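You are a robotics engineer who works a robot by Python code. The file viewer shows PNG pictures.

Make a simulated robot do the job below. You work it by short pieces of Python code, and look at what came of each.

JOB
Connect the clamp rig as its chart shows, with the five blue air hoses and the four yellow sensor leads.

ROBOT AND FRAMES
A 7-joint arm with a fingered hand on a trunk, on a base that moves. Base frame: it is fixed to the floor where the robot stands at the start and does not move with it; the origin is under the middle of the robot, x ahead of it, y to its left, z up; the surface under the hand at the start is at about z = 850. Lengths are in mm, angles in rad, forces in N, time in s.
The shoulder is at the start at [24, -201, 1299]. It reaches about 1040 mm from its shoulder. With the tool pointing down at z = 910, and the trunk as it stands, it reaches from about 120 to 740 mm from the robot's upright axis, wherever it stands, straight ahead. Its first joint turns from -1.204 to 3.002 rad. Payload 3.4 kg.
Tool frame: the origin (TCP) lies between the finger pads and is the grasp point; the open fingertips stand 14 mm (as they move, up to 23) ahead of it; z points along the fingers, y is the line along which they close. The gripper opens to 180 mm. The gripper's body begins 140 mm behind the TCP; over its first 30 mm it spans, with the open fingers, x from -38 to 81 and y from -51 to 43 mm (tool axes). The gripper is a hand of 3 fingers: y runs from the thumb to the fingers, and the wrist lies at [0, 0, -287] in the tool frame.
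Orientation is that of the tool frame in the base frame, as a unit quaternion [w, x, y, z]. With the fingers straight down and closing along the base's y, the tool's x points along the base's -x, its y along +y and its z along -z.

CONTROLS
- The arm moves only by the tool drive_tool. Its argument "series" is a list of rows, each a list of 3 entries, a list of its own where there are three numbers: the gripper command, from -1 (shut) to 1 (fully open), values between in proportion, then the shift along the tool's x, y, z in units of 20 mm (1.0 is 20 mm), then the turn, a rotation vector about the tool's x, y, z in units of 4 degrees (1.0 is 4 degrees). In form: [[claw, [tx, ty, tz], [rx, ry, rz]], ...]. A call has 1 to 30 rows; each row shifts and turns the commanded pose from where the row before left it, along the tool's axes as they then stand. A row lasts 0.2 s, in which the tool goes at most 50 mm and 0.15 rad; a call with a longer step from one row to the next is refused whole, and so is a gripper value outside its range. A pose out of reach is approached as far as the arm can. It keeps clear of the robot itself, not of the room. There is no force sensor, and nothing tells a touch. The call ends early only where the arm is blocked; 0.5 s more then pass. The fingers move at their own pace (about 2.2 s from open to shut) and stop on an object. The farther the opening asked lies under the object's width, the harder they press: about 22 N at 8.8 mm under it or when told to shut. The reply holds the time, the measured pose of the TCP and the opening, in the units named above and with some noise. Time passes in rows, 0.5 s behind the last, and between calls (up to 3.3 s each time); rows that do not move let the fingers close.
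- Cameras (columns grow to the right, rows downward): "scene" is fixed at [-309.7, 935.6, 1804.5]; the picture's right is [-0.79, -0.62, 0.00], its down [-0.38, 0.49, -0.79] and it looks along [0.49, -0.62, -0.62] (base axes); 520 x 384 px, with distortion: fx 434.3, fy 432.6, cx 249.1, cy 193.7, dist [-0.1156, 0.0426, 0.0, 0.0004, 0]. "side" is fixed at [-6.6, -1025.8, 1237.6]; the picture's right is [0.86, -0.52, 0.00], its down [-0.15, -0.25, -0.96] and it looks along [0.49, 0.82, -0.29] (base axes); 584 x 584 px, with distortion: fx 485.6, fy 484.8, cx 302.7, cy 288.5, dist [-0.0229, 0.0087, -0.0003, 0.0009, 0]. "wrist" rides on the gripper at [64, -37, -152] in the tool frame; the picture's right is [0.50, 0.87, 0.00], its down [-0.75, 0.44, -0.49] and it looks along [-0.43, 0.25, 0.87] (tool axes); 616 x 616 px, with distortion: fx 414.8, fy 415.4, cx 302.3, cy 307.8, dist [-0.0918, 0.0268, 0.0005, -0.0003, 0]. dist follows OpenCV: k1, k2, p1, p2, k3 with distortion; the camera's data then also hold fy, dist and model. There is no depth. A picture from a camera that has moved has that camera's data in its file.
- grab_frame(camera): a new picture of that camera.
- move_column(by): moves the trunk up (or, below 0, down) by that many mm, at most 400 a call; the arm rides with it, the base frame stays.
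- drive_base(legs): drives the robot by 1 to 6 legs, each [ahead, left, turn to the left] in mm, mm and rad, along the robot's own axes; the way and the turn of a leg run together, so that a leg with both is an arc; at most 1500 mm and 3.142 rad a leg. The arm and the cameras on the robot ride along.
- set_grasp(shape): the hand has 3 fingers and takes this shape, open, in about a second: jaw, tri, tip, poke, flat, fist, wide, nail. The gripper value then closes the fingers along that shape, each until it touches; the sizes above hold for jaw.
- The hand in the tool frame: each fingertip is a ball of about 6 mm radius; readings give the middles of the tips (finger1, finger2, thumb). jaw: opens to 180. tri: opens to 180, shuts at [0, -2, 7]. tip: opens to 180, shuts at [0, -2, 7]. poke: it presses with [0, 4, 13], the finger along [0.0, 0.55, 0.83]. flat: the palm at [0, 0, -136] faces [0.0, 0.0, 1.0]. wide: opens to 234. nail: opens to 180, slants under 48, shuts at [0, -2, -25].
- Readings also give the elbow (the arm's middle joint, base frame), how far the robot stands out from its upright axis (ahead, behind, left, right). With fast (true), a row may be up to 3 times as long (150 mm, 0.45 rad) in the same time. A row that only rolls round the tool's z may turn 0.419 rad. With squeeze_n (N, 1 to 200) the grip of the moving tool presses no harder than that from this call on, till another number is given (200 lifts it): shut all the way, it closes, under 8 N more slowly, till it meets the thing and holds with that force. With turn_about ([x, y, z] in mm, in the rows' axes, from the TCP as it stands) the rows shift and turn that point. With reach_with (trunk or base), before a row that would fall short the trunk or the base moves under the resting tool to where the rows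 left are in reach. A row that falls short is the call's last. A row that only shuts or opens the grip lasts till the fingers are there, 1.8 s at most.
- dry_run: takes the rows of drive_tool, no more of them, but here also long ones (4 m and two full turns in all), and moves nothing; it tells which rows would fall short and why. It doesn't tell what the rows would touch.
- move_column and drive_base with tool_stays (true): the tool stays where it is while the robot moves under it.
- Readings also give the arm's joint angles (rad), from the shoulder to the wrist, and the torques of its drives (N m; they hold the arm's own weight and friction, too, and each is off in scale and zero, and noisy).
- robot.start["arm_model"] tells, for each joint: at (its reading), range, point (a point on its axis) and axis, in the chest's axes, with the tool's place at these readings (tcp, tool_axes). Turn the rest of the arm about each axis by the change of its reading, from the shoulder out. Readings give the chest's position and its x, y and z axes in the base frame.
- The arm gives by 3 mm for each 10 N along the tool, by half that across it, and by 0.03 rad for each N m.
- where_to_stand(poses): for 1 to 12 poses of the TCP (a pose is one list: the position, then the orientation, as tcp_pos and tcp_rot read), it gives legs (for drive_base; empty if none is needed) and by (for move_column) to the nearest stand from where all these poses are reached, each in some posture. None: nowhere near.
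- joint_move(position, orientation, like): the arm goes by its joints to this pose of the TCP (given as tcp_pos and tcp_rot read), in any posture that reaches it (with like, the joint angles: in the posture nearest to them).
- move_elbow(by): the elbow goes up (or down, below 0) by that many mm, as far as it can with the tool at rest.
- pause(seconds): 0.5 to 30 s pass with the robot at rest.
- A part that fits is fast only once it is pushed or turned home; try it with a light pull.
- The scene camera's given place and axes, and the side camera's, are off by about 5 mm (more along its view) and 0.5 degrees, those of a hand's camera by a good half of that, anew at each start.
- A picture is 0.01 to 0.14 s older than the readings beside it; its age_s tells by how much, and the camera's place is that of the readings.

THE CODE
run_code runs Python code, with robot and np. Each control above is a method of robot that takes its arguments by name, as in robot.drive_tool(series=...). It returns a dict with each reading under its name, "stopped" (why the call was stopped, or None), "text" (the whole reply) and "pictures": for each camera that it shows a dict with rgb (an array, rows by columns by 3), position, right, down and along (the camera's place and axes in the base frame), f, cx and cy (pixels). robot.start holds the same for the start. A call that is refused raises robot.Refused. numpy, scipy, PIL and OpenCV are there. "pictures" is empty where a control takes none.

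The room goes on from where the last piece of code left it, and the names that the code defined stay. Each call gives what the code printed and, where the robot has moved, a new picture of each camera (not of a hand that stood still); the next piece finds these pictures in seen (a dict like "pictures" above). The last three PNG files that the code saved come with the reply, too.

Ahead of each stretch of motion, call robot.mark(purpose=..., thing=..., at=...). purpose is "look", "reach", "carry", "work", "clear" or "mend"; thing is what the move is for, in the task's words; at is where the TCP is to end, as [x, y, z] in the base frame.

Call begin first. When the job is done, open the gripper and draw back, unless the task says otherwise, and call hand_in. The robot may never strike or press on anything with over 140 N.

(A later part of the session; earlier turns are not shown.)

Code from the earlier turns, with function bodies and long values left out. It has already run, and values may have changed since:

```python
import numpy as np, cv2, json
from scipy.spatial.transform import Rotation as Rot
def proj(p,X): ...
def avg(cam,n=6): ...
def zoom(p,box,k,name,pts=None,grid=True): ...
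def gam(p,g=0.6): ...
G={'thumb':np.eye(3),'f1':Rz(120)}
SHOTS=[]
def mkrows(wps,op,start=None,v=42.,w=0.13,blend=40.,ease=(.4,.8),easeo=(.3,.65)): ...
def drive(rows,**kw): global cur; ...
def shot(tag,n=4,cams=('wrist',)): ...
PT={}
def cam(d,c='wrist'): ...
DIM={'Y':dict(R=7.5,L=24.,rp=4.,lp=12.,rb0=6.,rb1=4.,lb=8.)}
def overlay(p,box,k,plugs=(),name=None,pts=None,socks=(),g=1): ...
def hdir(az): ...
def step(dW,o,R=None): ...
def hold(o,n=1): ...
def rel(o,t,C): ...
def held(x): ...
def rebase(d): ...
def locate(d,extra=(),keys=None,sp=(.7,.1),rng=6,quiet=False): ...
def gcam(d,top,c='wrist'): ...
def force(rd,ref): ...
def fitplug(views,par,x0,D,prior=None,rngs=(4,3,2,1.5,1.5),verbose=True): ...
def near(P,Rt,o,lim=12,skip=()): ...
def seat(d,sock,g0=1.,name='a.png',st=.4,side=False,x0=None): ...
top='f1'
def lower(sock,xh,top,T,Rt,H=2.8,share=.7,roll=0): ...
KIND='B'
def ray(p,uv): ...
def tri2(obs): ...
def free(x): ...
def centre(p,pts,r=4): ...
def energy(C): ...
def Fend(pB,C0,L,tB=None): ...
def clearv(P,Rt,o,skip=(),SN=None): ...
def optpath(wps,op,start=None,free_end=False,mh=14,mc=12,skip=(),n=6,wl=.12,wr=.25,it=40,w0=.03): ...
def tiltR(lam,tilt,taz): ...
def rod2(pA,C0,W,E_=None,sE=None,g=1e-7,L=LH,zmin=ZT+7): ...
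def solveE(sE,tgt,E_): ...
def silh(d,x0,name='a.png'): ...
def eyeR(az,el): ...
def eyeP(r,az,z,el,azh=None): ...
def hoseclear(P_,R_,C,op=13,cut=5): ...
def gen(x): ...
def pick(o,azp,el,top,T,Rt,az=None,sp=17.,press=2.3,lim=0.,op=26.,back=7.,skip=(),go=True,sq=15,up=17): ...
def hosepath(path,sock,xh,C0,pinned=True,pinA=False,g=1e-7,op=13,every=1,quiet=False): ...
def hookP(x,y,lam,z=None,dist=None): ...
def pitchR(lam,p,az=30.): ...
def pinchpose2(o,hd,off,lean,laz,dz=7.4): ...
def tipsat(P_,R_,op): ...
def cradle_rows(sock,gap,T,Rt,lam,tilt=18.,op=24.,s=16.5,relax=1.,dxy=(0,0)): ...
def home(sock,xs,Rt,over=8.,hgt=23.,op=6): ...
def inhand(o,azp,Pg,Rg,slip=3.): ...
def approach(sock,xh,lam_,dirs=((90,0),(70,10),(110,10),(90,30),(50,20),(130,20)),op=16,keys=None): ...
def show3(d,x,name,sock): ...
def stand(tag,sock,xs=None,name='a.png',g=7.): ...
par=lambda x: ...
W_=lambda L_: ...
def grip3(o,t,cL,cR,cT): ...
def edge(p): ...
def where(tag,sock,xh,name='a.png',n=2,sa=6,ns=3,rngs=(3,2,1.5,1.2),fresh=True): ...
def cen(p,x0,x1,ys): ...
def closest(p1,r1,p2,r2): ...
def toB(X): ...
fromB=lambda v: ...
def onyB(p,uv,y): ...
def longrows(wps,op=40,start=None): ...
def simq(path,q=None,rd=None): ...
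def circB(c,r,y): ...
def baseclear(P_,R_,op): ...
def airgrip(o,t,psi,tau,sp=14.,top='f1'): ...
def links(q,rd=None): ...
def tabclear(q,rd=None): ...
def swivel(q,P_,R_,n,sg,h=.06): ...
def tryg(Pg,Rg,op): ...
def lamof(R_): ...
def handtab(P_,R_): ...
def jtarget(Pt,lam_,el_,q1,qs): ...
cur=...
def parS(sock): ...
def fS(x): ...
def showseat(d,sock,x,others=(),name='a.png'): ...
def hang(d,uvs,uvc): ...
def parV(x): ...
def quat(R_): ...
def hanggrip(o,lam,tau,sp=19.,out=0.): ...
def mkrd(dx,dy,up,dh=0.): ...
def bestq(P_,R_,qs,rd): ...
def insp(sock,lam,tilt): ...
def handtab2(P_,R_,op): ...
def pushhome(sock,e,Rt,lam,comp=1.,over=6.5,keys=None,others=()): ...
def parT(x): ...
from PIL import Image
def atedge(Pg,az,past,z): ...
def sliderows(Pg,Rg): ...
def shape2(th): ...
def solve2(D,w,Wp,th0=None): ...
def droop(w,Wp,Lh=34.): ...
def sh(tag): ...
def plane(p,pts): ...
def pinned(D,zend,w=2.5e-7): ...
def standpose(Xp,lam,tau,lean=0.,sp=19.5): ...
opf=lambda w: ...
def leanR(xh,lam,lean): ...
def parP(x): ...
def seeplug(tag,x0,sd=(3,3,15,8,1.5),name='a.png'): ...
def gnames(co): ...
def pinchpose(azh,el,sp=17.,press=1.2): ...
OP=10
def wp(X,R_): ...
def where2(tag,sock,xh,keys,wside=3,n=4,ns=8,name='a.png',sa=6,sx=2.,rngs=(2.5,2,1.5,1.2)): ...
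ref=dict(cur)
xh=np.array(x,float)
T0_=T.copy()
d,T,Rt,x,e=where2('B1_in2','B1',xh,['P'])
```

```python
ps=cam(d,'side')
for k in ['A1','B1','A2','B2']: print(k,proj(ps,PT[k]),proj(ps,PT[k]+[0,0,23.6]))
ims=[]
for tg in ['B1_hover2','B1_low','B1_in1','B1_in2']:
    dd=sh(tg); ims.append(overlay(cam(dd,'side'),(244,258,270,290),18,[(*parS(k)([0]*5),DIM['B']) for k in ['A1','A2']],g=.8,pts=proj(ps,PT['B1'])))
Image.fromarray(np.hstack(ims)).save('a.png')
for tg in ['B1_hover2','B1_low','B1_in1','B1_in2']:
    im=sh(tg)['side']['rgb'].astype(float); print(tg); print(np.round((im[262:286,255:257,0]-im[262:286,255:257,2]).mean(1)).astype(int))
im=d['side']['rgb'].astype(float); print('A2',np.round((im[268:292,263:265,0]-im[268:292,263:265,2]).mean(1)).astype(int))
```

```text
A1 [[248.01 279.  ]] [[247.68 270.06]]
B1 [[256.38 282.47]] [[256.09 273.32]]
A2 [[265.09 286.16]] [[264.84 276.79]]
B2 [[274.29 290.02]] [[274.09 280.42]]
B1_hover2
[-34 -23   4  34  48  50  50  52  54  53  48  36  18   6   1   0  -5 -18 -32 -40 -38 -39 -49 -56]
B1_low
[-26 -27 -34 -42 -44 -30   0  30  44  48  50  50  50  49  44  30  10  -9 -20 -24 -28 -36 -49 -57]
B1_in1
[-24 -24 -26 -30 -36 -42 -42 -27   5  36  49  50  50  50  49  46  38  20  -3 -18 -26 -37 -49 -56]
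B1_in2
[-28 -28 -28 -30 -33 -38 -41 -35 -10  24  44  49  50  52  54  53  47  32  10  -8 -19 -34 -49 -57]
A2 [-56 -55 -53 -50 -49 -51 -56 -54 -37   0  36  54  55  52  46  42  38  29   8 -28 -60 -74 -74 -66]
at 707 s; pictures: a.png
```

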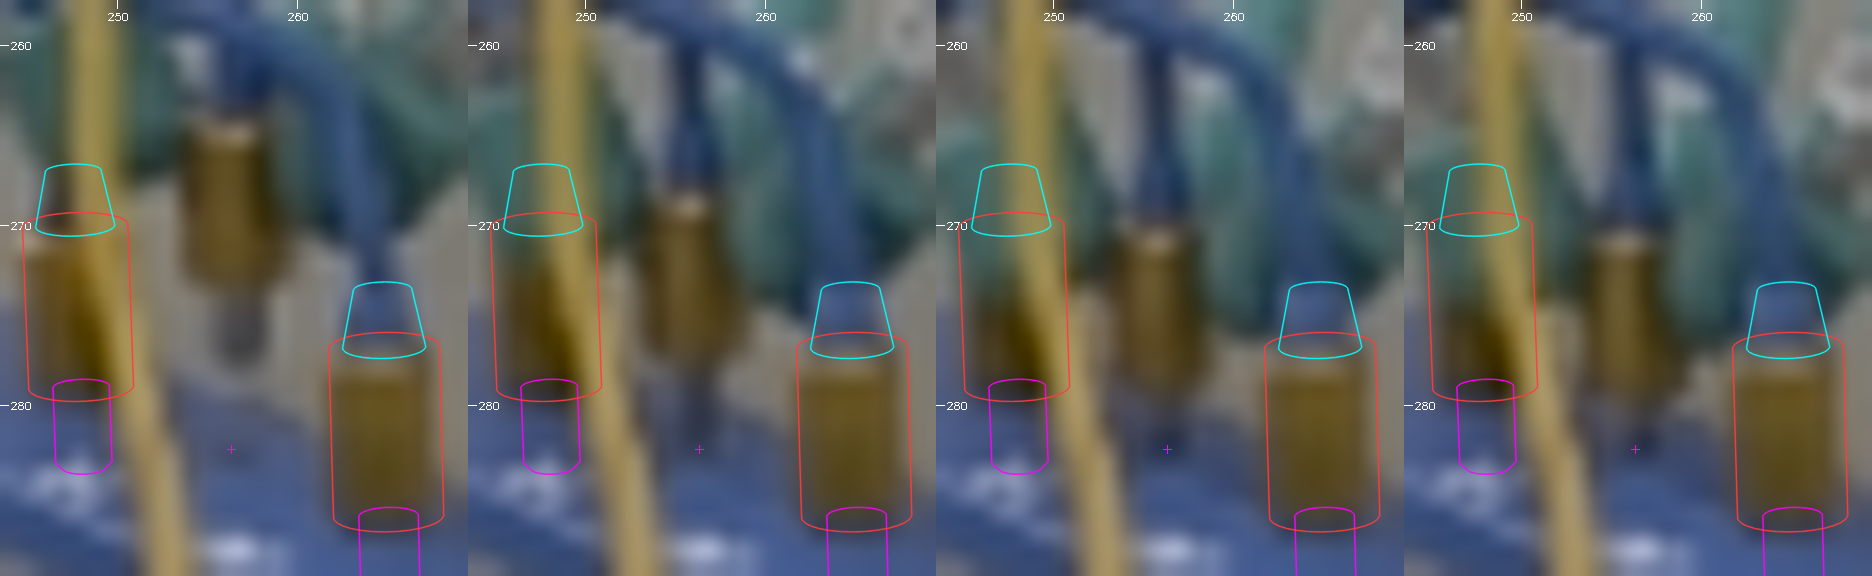

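```python
B=PT['B1']; osh=B+[0,0,8.]
print('now',T,np.round(T+np.array(cur['fingertips'])@Rt.T-B,1), near(T,Rt,27,8))
for lam in (46,50,54):
  for tau in (18,21,24):
    Pg,Rg=hanggrip(osh,lam,tau,17.5)
    print(lam,tau,'shift',np.round(Pg-T,1),'turn',round(np.degrees(Rot.from_matrix(Rt.T@Rg).magnitude()),1),'open',near(Pg,Rg,27,8),'home',near(Pg-[0,0,9],Rg,12,8))
Pg,Rg=hanggrip(osh,50,21,17.5); print(np.round(tipsat(Pg,Rg,11.6)-B,1)); print(np.round(tipsat(Pg,Rg,27)-B,1))
```

```text
now [493.99  32.15 926.67] [[ 6.8  8.8 23.4]
 [ 9.  -7.7 24.9]
 [-7.4  6.5 27.5]] {'~H3': (1.3, 'thm')}
46 18 shift [-3.6 -4.7 -0.5] turn 10.1 open {'~H2': (4.2, 'f2d'), 'plugA2': (5.0, 'f2d'), '~H3': (5.2, 'thp')} home {'~H3': (0.6, 'thp'), 'man': (3.5, 'f1d'), '~H2': (6.1, 'f2d'), 'plugA2': (6.5, 'f2d')}
46 21 shift [-3.4 -4.5 -0.9] turn 8.1 open {'~H2': (5.1, 'f2d'), 'plugA2': (5.7, 'f2d'), '~H3': (6.6, 'thp')} home {'man': (2.6, 'f1d'), '~H3': (2.6, 'thp'), 'plugA2': (7.3, 'f2d'), '~H2': (7.5, 'f2d')}
46 24 shift [-3.2 -4.3 -1.3] turn 6.8 open {'~H2': (6.0, 'f2d'), 'plugA2': (6.2, 'f2d'), 'man': (7.7, 'f1d'), '~H3': (7.9, 'thm')} home {'man': (1.8, 'f1d'), '~H3': (3.9, 'thp')}
50 18 shift [-3.7 -4.6 -0.5] turn 9.2 open {'~H3': (4.0, 'thp'), 'plugA2': (6.2, 'f2d'), '~H2': (6.2, 'f2d')} home {'~H3': (-0.3, 'thp'), 'man': (3.5, 'f1d'), 'plugA2': (7.7, 'f2d')}
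50 21 shift [-3.5 -4.4 -0.9] turn 6.9 open {'~H3': (5.7, 'thp'), 'plugA2': (6.7, 'f2d'), '~H2': (7.1, 'f2d')} home {'~H3': (2.0, 'thp'), 'man': (2.6, 'f1d')}
50 24 shift [-3.3 -4.1 -1.3] turn 5.5 open {'plugA2': (7.1, 'f2d'), '~H3': (7.4, 'thp'), 'man': (7.7, 'f1d')} home {'man': (1.8, 'f1d'), '~H3': (3.4, 'thp')}
54 18 shift [-3.8 -4.5 -0.5] turn 9.9 open {'~H3': (2.5, 'thp'), 'plugA2': (7.4, 'f2d')} home {'~H3': (-1.0, 'thp'), 'man': (3.5, 'f1d')}
54 21 shift [-3.6 -4.3 -0.9] turn 7.9 open {'~H3': (4.9, 'thp'), 'plugA2': (7.8, 'f2d')} home {'~H3': (0.9, 'thp'), 'man': (2.6, 'f1d')}
54 24 shift [-3.4 -4.  -1.3] turn 6.7 open {'~H3': (6.5, 'thp'), 'man': (7.7, 'f1d')} home {'man': (1.8, 'f1d'), '~H3': (3.4, 'thp')}
[[  6.9   8.2  18.2]
 [  4.1 -11.1  24.6]
 [-11.6   2.1  24.6]]
[[ 11.5  13.7  15.5]
 [  6.9 -18.1  25.9]
 [-19.    3.6  25.9]]
at 707 s; pictures: none, as the robot has not moved
```

```python
Pg,Rg=hanggrip(osh,49,22,17.8)
rows=hold(27,1)+mkrows([(Pg,Rg)],27,start=(T-[0,0,1.6],Rt),v=12,w=.09,ease=(.8,),easeo=(.6,))
print(len(rows)); print(robot.dry_run(series=rows)['text'][:300])
robot.mark(purpose='reach',thing='blue hose plug standing in B1, firmer grip',at=np.round(Pg).tolist())
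drive(rows)
rr_=np.hypot(*np.array(cur['fingertips'])[:,:2].T); print(rr_)
d=rebase(shot('B1_open',1,('wrist','side')))
if np.ptp(rr_)<1.5:
    OP=8; drive(hold(20.5,2)+hold(8,1),squeeze_n=15)
d2=rebase(shot('B1_cradle',4,('wrist',))); d2['side']=avg('side',6)[0]; d2['scene']=avg('scene',4)[0]
T,Rt,pc=locate(d2,keys=['P']); print(np.round(T+np.array(cur['fingertips'])@Rt.T-B,1))
Image.fromarray(np.hstack([zoom(gam(dd['wrist'],.6),(235,205,351,321),5) for dd in (d,d2)]+[zoom(gam(dd['side'],.8),(244,258,270,287),20)[:580] for dd in (d2,)])).save('a.png')
```

```text
3
every row is in reach
fingertips at the last pose, as now bent (base frame): [[493.0, 31.0, 919.0], [495.0, 14.0, 921.0], [479.0, 29.0, 921.0]]
t 709.1 stopped None tcp [488.6, 28.4, 926.1] [0.033, 0.759, 0.623, -0.186] open 27.5 tips [[18.7, 10.6, 6.7], [-19.0, 9.8, 6.7], [0.0, -20.0, 6.3]]
   q [1.477, 0.735, -1.766, 1.108, -1.604, 1.672, -2.29] tq [23.99, 1.64, 8.88, 1.05, 0.7, 0.18, 0.14] elbow [305.0, -119.9, 1297.4] chest [-122.0, 207.0, 1329.8]
[21.5  21.38 20.  ]
t 710.5 stopped None tcp [488.8, 28.9, 926.3] [0.031, 0.759, 0.624, -0.184] open 19.5 tips [[10.1, 6.9, 5.5], [-7.9, 4.9, 5.1], [-0.4, -12.8, 6.1]]
   q [1.477, 0.735, -1.765, 1.108, -1.602, 1.672, -2.29] tq [22.88, 2.38, 8.05, 1.58, 0.57, 0.49, 0.15] elbow [303.2, -119.3, 1295.4] chest [-122.1, 207.2, 1329.8]
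locate ['P'] shift [ 0.94 -0.54  0.02] turn [-0.04  0.02  0.02] res [[0.0, 0.0]]
[[  7.8   8.3  19.9]
 [  3.1  -8.   26.4]
 [-12.9   2.7  26.3]]
Traceback (most recent call last):
  File "code491", line 12, in <module>
    Image.fromarray(np.hstack([zoom(gam(dd['wrist'],.6),(235,205,351,321),5) for dd in (d,d2)]+[zoom(gam(dd['side'],.8),(244,258,270,287),20)[:580] for dd in (d2,)])).save('a.png')
                               ~~~~^^^^^^^^^^^^^^^^^^^^^^^^^^^^^^^^^^^^^^^^^
TypeError: zoom() missing 1 required positional argument: 'name'
at 711 s; pictures: scene, wrist, side
```

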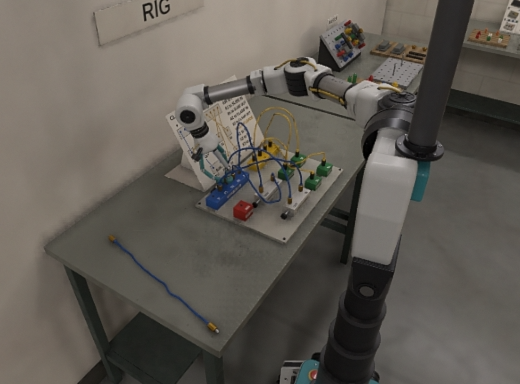

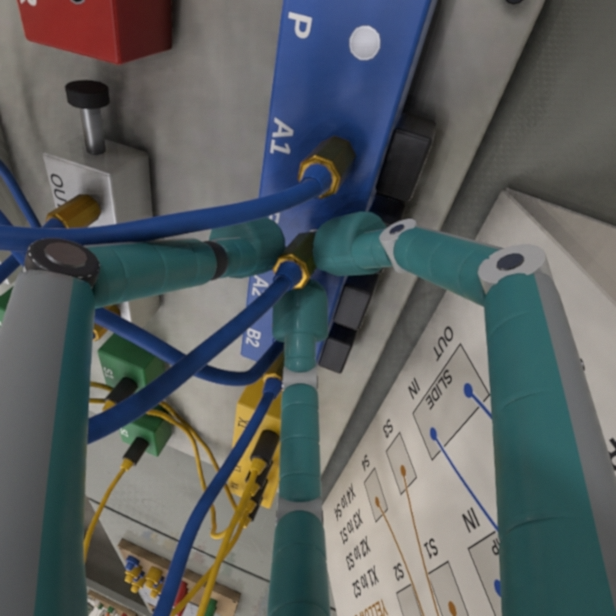

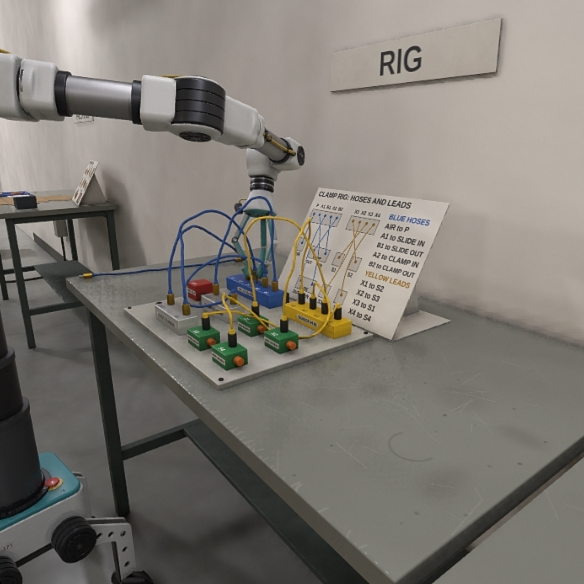

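```python
Image.fromarray(np.hstack([zoom(gam(dd['wrist'],.6),(235,205,351,321),5,None) for dd in (d,d2)]+[zoom(gam(dd['side'],.8),(244,258,270,287),20,None)[:580] for dd in (d2,)])).save('b.png')
d=d2
Rf=Rt@G[top]; tw=np.array([0,0,-1.]); oo=(osh-17*tw-T)@Rf; tt=tw@Rf; x0=np.r_[oo,np.degrees(np.arctan2(-tt[1],tt[2])),np.degrees(np.arcsin(tt[0]))]; print(x0)
V=[gcam(d,top)]+[gcam(d,top,'side')]*1
x=fitplug(V,held,x0,DIM[KIND],prior=lambda y:np.r_[(y[0]-x0[0])/2,(y[2]-x0[2])/2,(y[3:]-x0[3:])/6],rngs=(3,2,1.5,1.2)); rel(*held(x),np.array(d['rd']['fingertips'])@G[top]); show3(d,x,'a.png','B1')
im=d['side']['rgb'].astype(float); print(np.round((im[262:286,255:257,0]-im[262:286,255:257,2]).mean(1)).astype(int))
```

```text
[ 0.57  0.24  4.93 21.56 -0.16]
fit [-1.14  1.31  6.46 20.39  3.99] n [103, 11] med 0.20 sd [0.33 0.22 0.91 0.74 0.4 ]
   s -13.1 side -0.4 up 13.1 dist 13.1
   s -18.7 side -9.7 up -1.4 dist 9.8
   s -19.9 side 9.0 up -6.0 dist 10.8
tip - B1 [-1.12 -1.87 -4.96] axis [ 2.36 -3.6 ]
[ -7  -8 -12 -18 -26 -36 -41 -30  -8   7  10   9  12  20  30  38  34  19  -2 -18 -28 -40 -53 -59]
at 711 s; pictures: b.png, a.png
```

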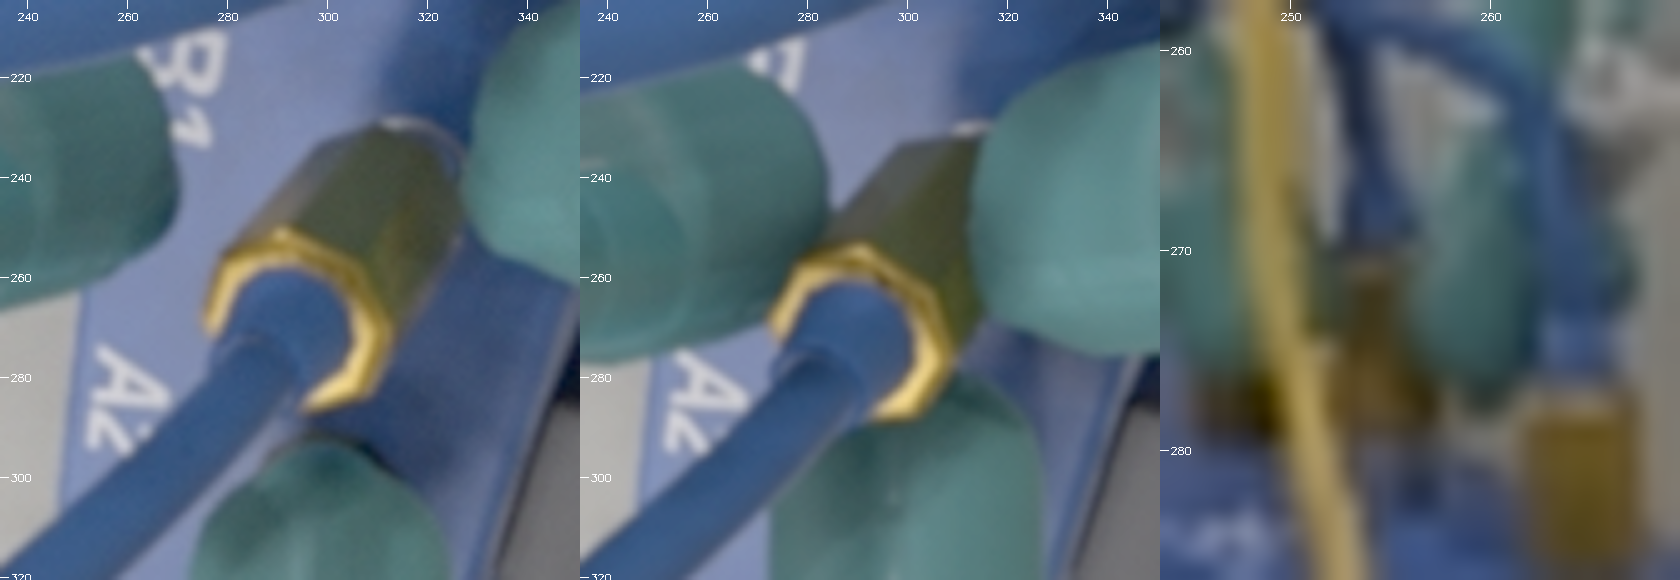

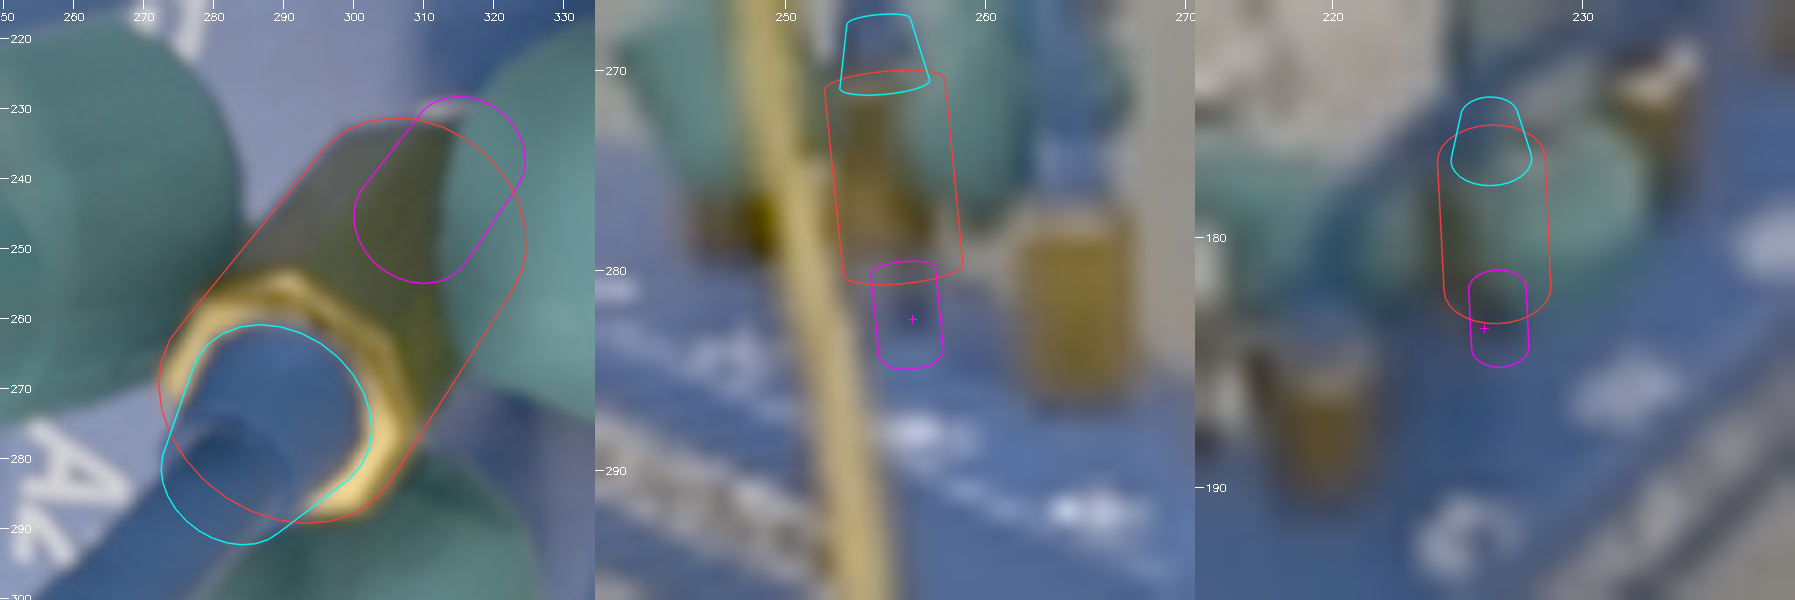

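```python
robot.mark(purpose='work',thing='blue hose plug into B1, push home',at=[490,27,918])
ref=dict(cur); xh=np.array(x)
drive([step([1.1,-.7,-.6],OP,Rt)]*2,squeeze_n=22); print('F',force(cur,ref))
d,T,Rt,x,e=where2('B1_upright','B1',xh,['P'],wside=1)
print(np.round(T+np.array(cur['fingertips'])@Rt.T-B,1))
Image.fromarray(np.hstack([zoom(gam(sh(tg)['side'],.8),(244,258,270,287),20,None) for tg in ('B1_in2','B1_cradle','B1_upright')])).save('b.png')
```

```text
t 711.5 stopped None tcp [491.8, 28.2, 924.9] [0.031, 0.759, 0.624, -0.185] open 19.1 tips [[9.2, 6.5, 6.6], [-7.3, 5.7, 5.1], [-0.2, -11.8, 4.0]]
   q [1.475, 0.73, -1.765, 1.093, -1.602, 1.67, -2.302] tq [21.75, 3.24, 7.05, 0.07, -0.04, 0.31, 0.1] elbow [303.4, -116.4, 1293.0] chest [-123.1, 207.6, 1331.2]
F [-1.12  1.82  2.2 ]
locate ['P'] shift [-0.22 -0.72  0.22] turn [-0.03 -0.02 -0.01] res [[-0.0, 0.0]]
fit [-0.71  0.34  5.23 16.84 -0.07] n [95, 16] med 0.20 sd [0.33 0.23 0.95 0.71 0.43]
   s -12.3 side -0.4 up 10.8 dist 10.8
   s -18.0 side -9.6 up -1.8 dist 9.8
   s -19.8 side 8.7 up -6.2 dist 10.7
tip - B1 [-0.24 -1.23 -4.78] axis [-3.12 -3.6 ]
[[ 9.4  7.2 18.6]
 [ 6.5 -7.7 25.4]
 [-9.   3.1 27.4]]
at 712 s; pictures: scene, wrist, side, a.png, b.png
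```

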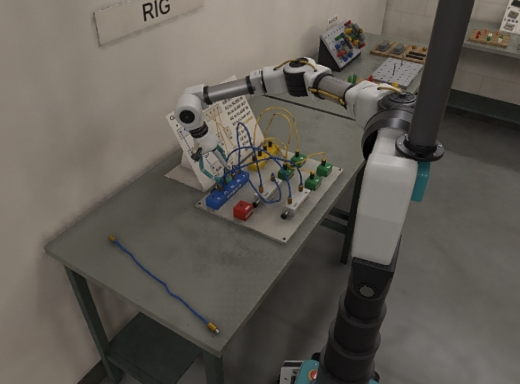

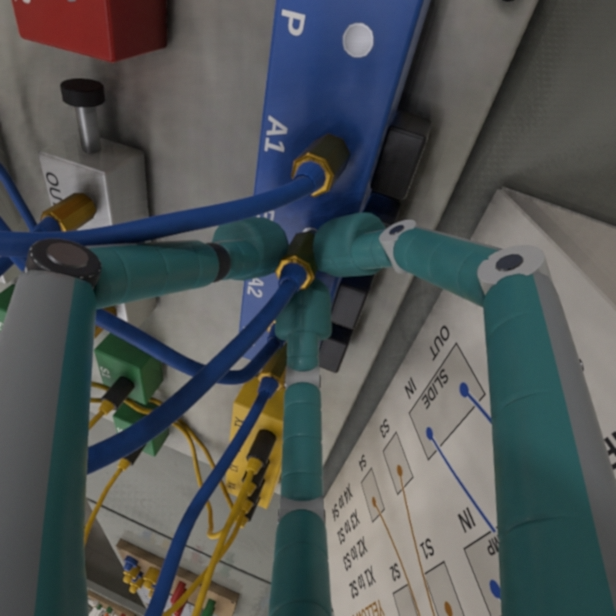

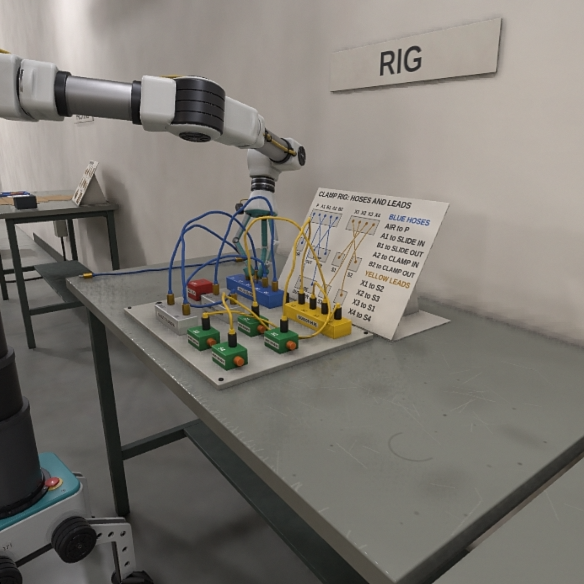

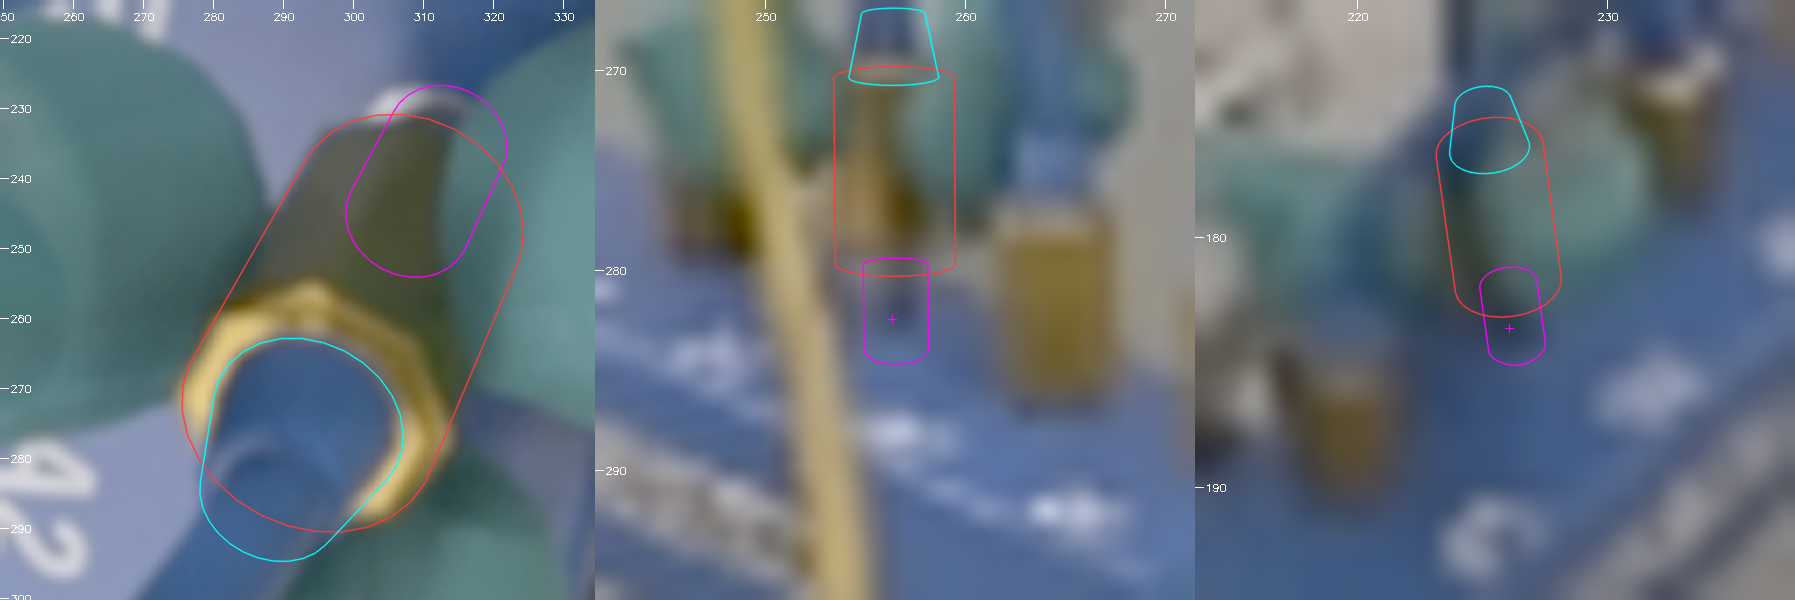

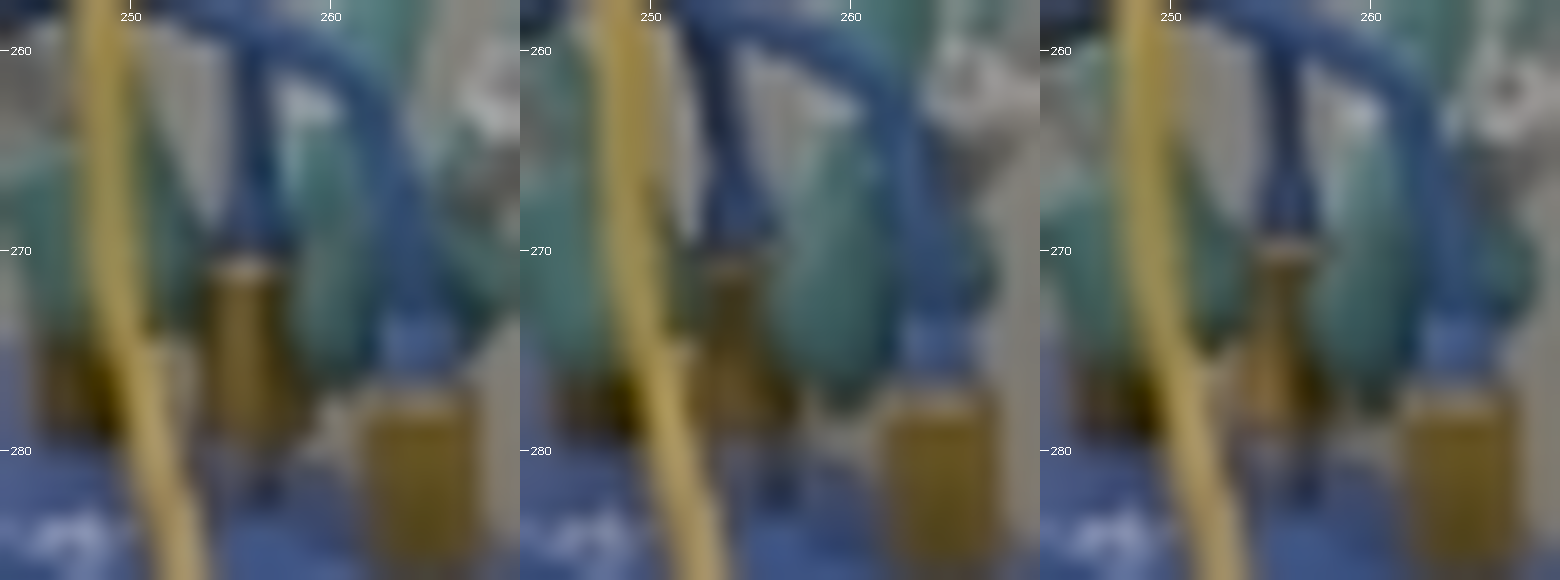

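```python
for tg in ['B1_in2','B1_cradle','B1_upright']:
    im=sh(tg)['side']['rgb'].astype(float); print(tg); print(np.round((im[266:286,252:260,0]-im[266:286,252:260,2])).astype(int).T)
ims=[]
for tg in ['B1_open','B1_cradle','B1_upright']:
    dd=sh(tg); 
    if 'pc' not in dd: locate(dd,keys=['P'])
    ims.append(overlay(dd['pc'],(265,210,335,300),9,[],g=.6,socks=[B]))
Image.fromarray(np.hstack(ims)).save('a.png')
Image.fromarray(np.hstack([zoom(gam(sh(tg)['scene'],.6),(214,168,238,192),26,None,proj(cam(sh(tg),'scene'),B)) for tg in ('B1_in2','B1_cradle','B1_upright')])).save('b.png')
```

```text
B1_in2
[[-11 -16 -19 -20 -17 -13  -6   3  17  30  41  44  46  48  53  60  66  67  65  58]
 [ -6 -12 -19 -21 -17  -9  -3   4  13  23  28  28  24  18  14  20  31  41  48  51]
 [ -8 -14 -21 -21 -10   9  22  27  32  37  39  37  30  15  -1  -8  -6  -4  -4  -2]
 [-25 -29 -34 -30  -8  24  43  48  50  52  53  52  45  29   6 -11 -19 -30 -42 -48]
 [-41 -46 -48 -40 -13  23  45  50  51  53  54  54  49  35  13  -6 -19 -38 -56 -66]
 [-46 -50 -51 -43 -18  14  29  31  32  38  42  45  42  32  11  -8 -23 -39 -56 -68]
 [-43 -46 -44 -37 -19  -2   6   4   6  14  23  29  32  24   6 -13 -28 -42 -54 -65]
 [-40 -40 -38 -31 -20 -14 -15 -17 -15  -7   3  14  19  17   3 -15 -32 -43 -51 -61]]
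B1_cradle
[[  0  -3  -7  -7  -2   3   7  12  25  41  54  60  63  60  60  63  67  69  67  63]
 [-22 -27 -28 -22  -6  10  14  16  25  37  45  48  44  33  22  20  29  38  47  53]
 [-37 -43 -44 -32  -6  18  26  27  31  38  45  47  40  22   0 -11 -11  -9  -7  -2]
 [-34 -42 -46 -32  -6  14  20  20  23  30  38  43  38  21  -2 -18 -27 -37 -47 -50]
 [-19 -31 -36 -27 -10   0  -1  -2   1  11  23  32  31  17  -3 -18 -28 -42 -59 -68]
 [-14 -24 -28 -25 -18 -17 -20 -22 -18  -9   5  20  24  12  -5 -20 -30 -43 -58 -68]
 [-21 -26 -29 -28 -27 -28 -30 -31 -28 -22  -8   8  17  10  -7 -23 -35 -44 -55 -64]
 [-29 -32 -31 -30 -31 -32 -32 -32 -31 -26 -17  -4   6   6  -4 -21 -35 -44 -52 -60]]
B1_upright
[[  1  -4 -10 -14 -17 -16 -13  -6   8  27  42  48  49  49  54  61  66  66  63  56]
 [ -1  -6 -12 -15 -15 -14 -15 -10   5  24  37  39  32  22  17  22  30  38  43  47]
 [-12 -16 -18 -11   1   7   8  11  23  41  52  53  41  20   0  -7  -8  -9  -9  -5]
 [-28 -33 -31 -12  15  27  27  28  37  50  58  60  50  26   2 -14 -23 -35 -46 -51]
 [-34 -42 -38 -16  14  27  26  23  28  37  45  48  42  24   2 -14 -26 -41 -58 -68]
 [-26 -35 -35 -19   4   9   3  -2   2  11  22  30  30  16  -4 -19 -30 -45 -60 -69]
 [-18 -27 -30 -22 -10 -12 -19 -22 -20 -11   1  15  20  11  -7 -23 -35 -46 -58 -66]
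 [-23 -28 -30 -26 -22 -24 -28 -31 -29 -23 -12   2  11   8  -5 -23 -38 -48 -55 -61]]
locate ['P'] shift [ 0.42 -0.38  0.04] turn [-0.02  0.01  0.01] res [[0.0, 0.0]]
at 712 s; pictures: a.png, b.png
```

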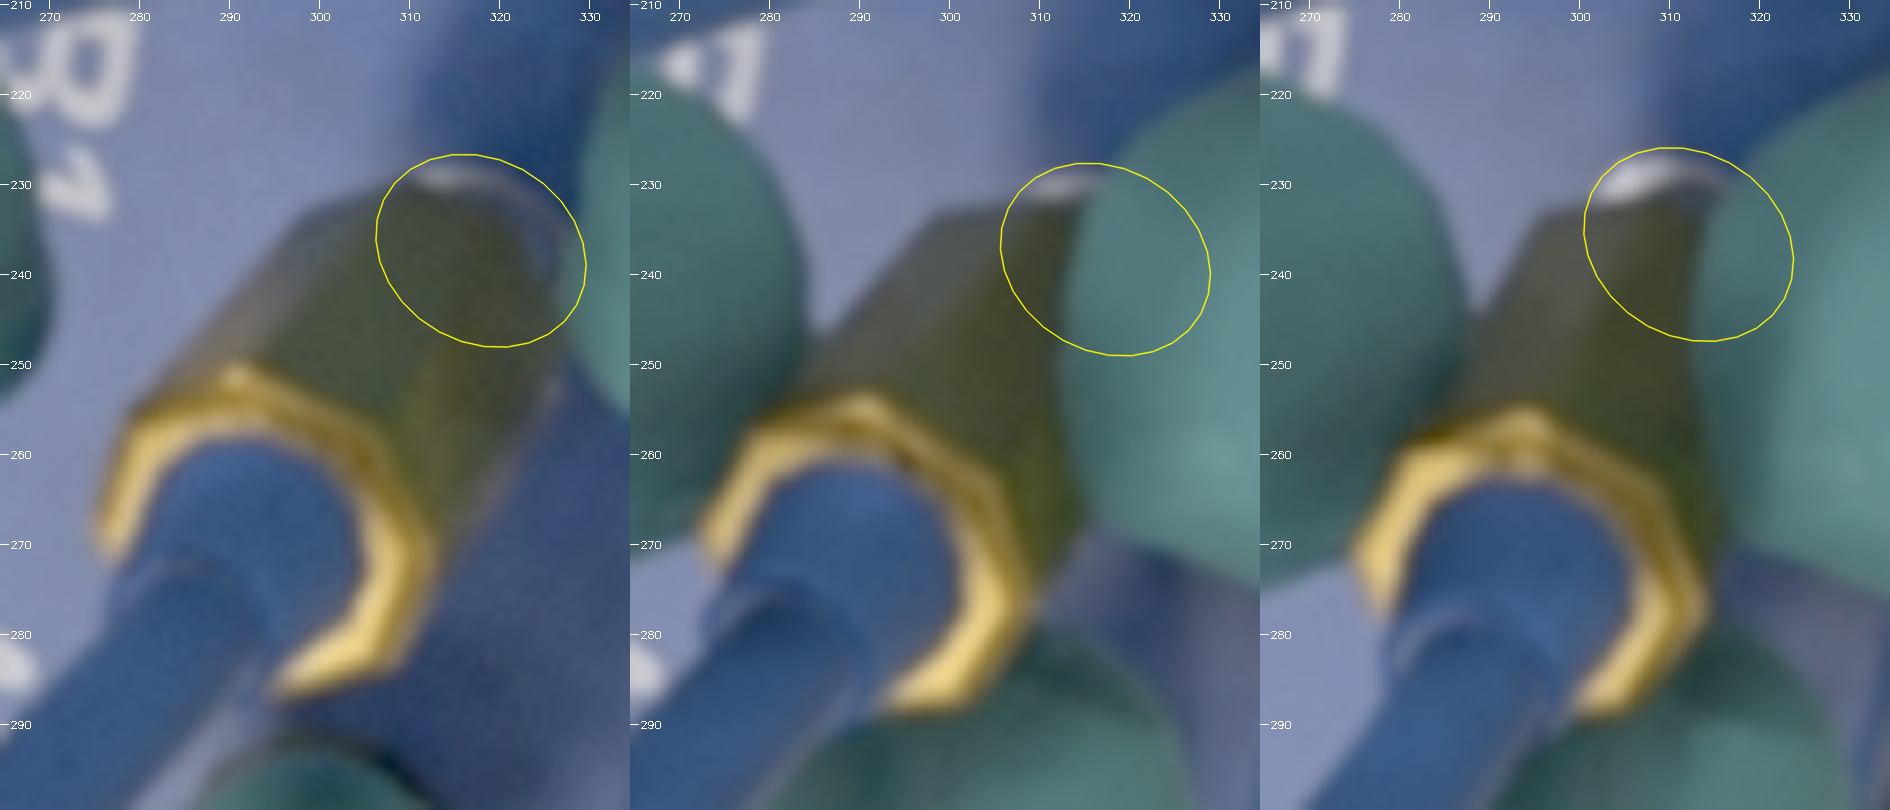

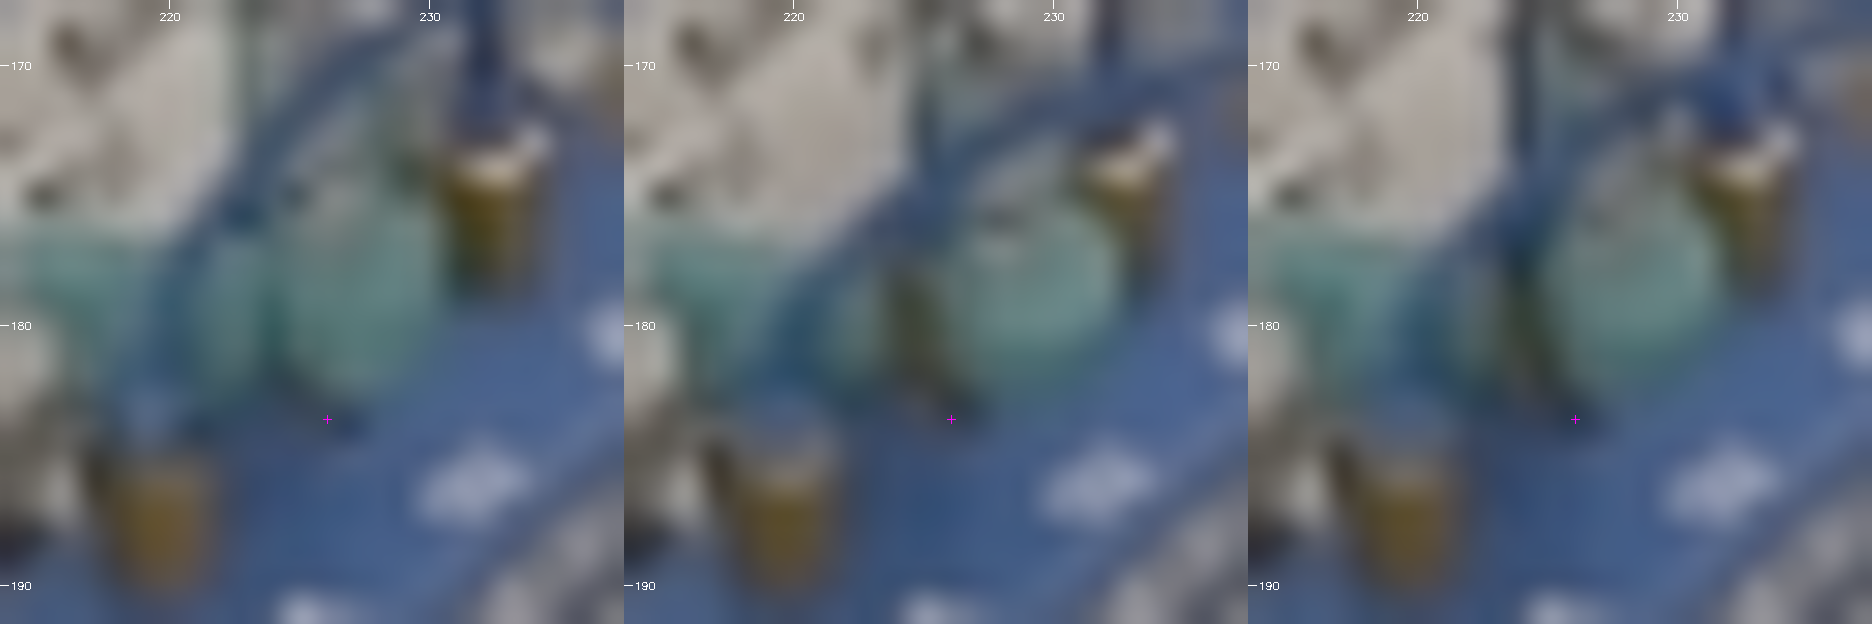

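```python
c_=hdir(49+180)*.9
rows=[step([-.9,-.5,-1.2],OP,Rt),step([-.2,-.1,-1.8],OP,Rt)]+[step(c_*cw+[0,0,-w],OP,Rt) for w,cw in zip((2.8,3.2,3.2,2.4),(.3,.35,.35,0))]
drive(rows); print('F',force(cur,ref))
d=rebase(shot('B1_home',4,('wrist','side'))); T,Rt,pc=locate(d,keys=['P']); print(T+np.array(cur['fingertips'])@Rt.T-B); showseat(d,'B1',[0]*5,['A1','A2'])
im=d['side']['rgb'].astype(float); print(np.round((im[266:288,253:260,0]-im[266:288,253:260,2])).astype(int).T)
```

```text
t 713.0 stopped None tcp [492.2, 29.7, 917.8] [0.031, 0.76, 0.623, -0.182] open 19.8 tips [[9.1, 6.9, 6.0], [-8.3, 5.1, 4.6], [-0.3, -11.8, 4.5]]
   q [1.461, 0.726, -1.763, 1.077, -1.606, 1.655, -2.309] tq [11.52, 2.08, 2.28, 0.62, -0.42, -1.28, 0.08] elbow [303.8, -118.7, 1289.6] chest [-125.1, 208.7, 1331.8]
F [ 0.44  1.39 20.63]
locate ['P'] shift [ 0.87 -2.25  0.77] turn [-0.08 -0.01  0.01] res [[-0.0, 0.1]]
[[10.08  7.02 12.51]
 [ 5.95 -8.47 19.65]
 [-8.97  2.78 20.22]]
[[  4   4  -1  -5  -9  -9  -9 -11 -14 -10   1  18  35  42  39  33  33  41  49  56  60  65]
 [ -8  -9 -14 -20 -18  -9   3   7   5   4  11  25  37  39  31  14   0  -4  -2   3  11  23]
 [-20 -25 -32 -36 -32 -14  10  25  24  22  25  32  40  43  36  14 -10 -29 -41 -45 -39 -27]
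 [-21 -27 -36 -42 -38 -18   9  23  21  17  18  23  31  36  33  15 -10 -35 -54 -64 -62 -51]
 [ -9 -15 -24 -33 -31 -17   1   6  -1  -7  -7  -1  12  22  23   8 -16 -38 -56 -66 -67 -57]
 [ -1  -6 -14 -22 -25 -20 -12 -14 -23 -27 -27 -20  -8   7  13  -1 -22 -40 -54 -64 -69 -63]
 [ -5 -10 -18 -24 -26 -25 -24 -27 -31 -34 -32 -27 -18  -3   2  -9 -28 -41 -51 -60 -68 -69]]
at 713 s; pictures: scene, wrist, side, a.png
```

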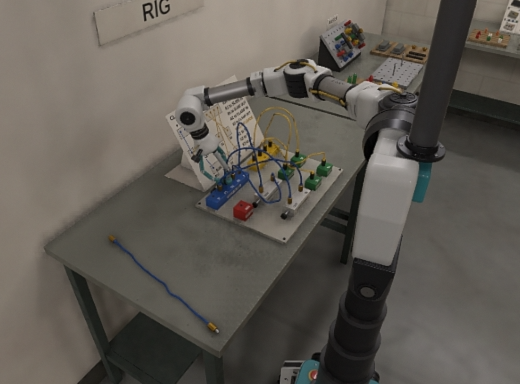

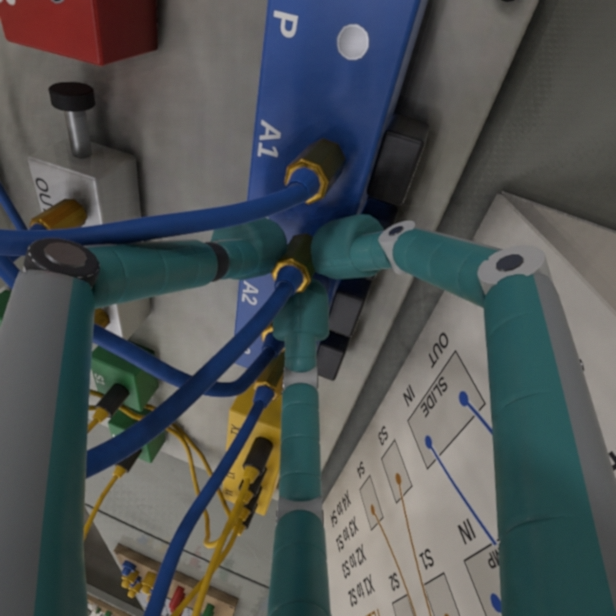

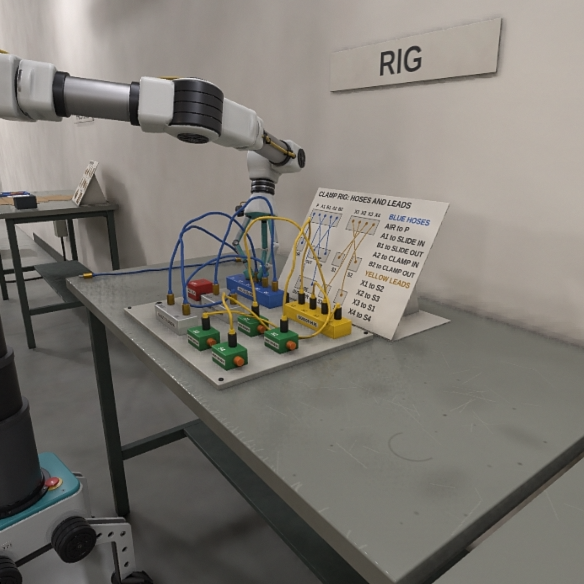

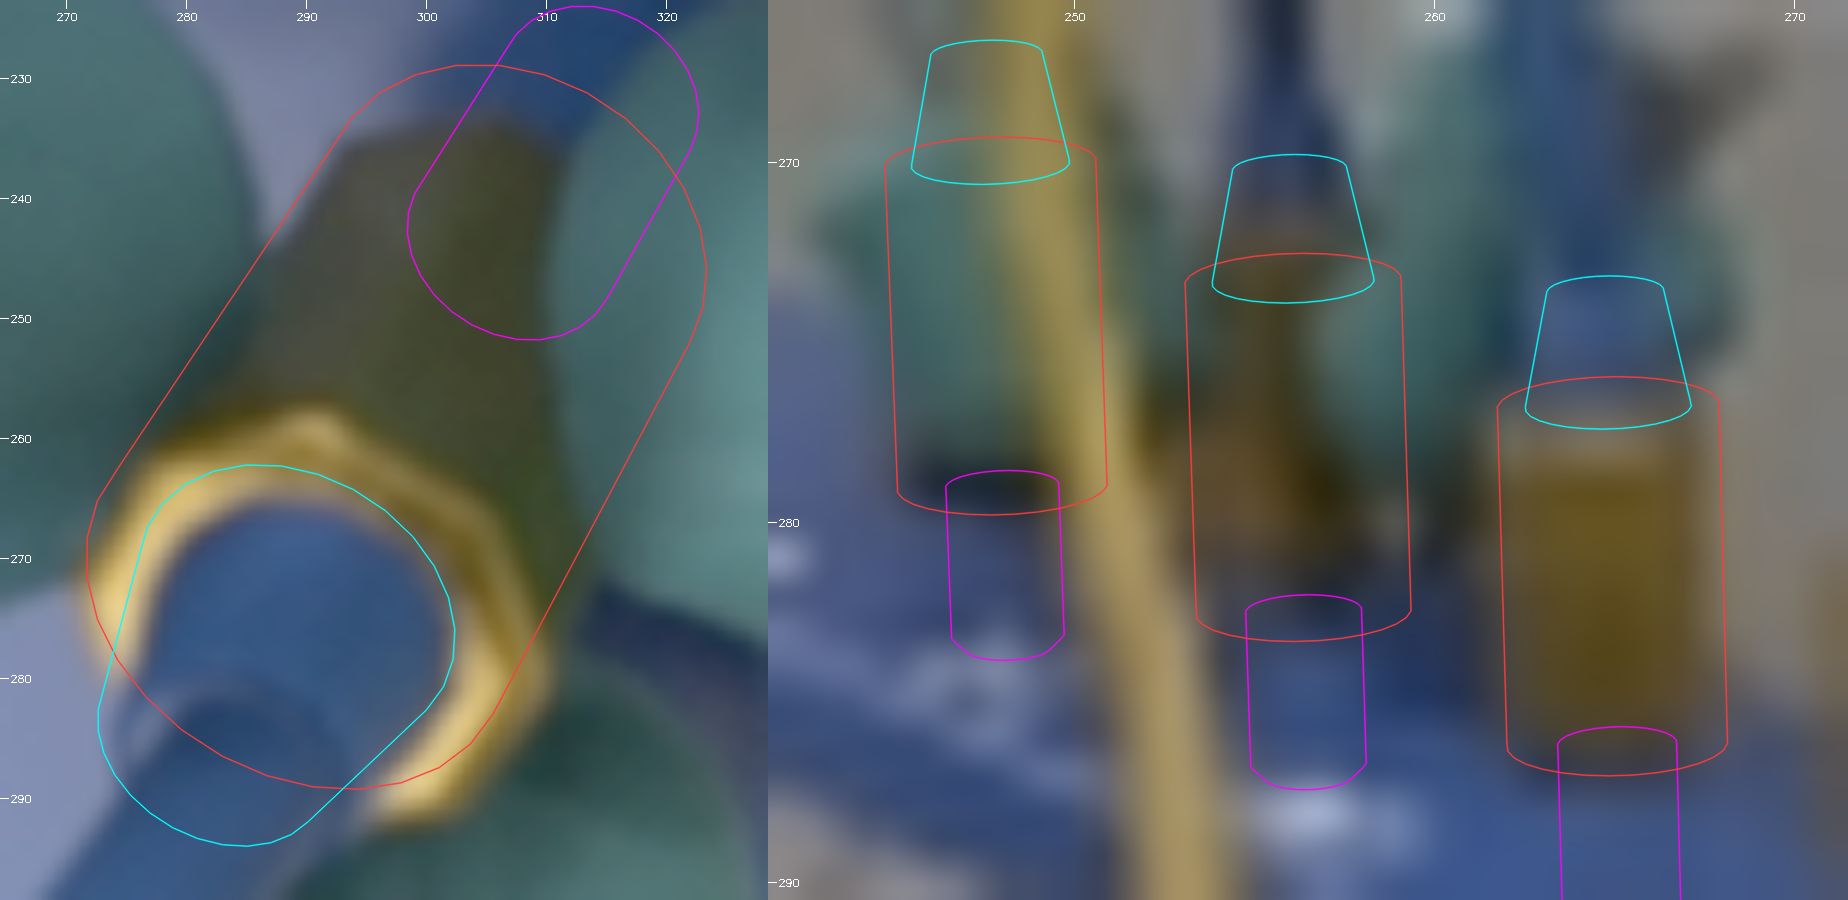

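```python
d['side']=avg('side',8)[0]; d['scene']=avg('scene',6)[0]
xs=seat(d,'B1',g0=4.5,st=4,side=True,x0=[4.5,-1,-1,0,0]); print(xs)
xs2=seat(d,'B1',g0=4.5,st=4,side=False,x0=[4.5,-1,-1,0,0],name=None); print(xs2)
for tg in [s['tag'] for s in SHOTS if 'A2' in s['tag']]: print(tg,end=' ')
```

```text
fit [ 3.37 -2.5  -3.62  0.08 -0.39] n [91, 13] med 0.17 sd [0.73 0.49 0.62 0.22 0.48]
[ 3.37 -2.5  -3.62  0.08 -0.39]
fit [ 2.35 -2.38 -3.33 -0.02 -0.99] n [95] med 0.24 sd [1.06 0.49 0.68 0.23 0.65]
[ 2.35 -2.38 -3.33 -0.02 -0.99]
A2_hover A2_low A2_l2 A2_st A2_hover2 A2_hover3 A2_hover4 A2_low2 A2_l3 A2_l4 A2_hover3 A2_low3 A2_in3 A2_home A2_home2 A2_home3 A2_pull
at 713 s; pictures: a.png
```

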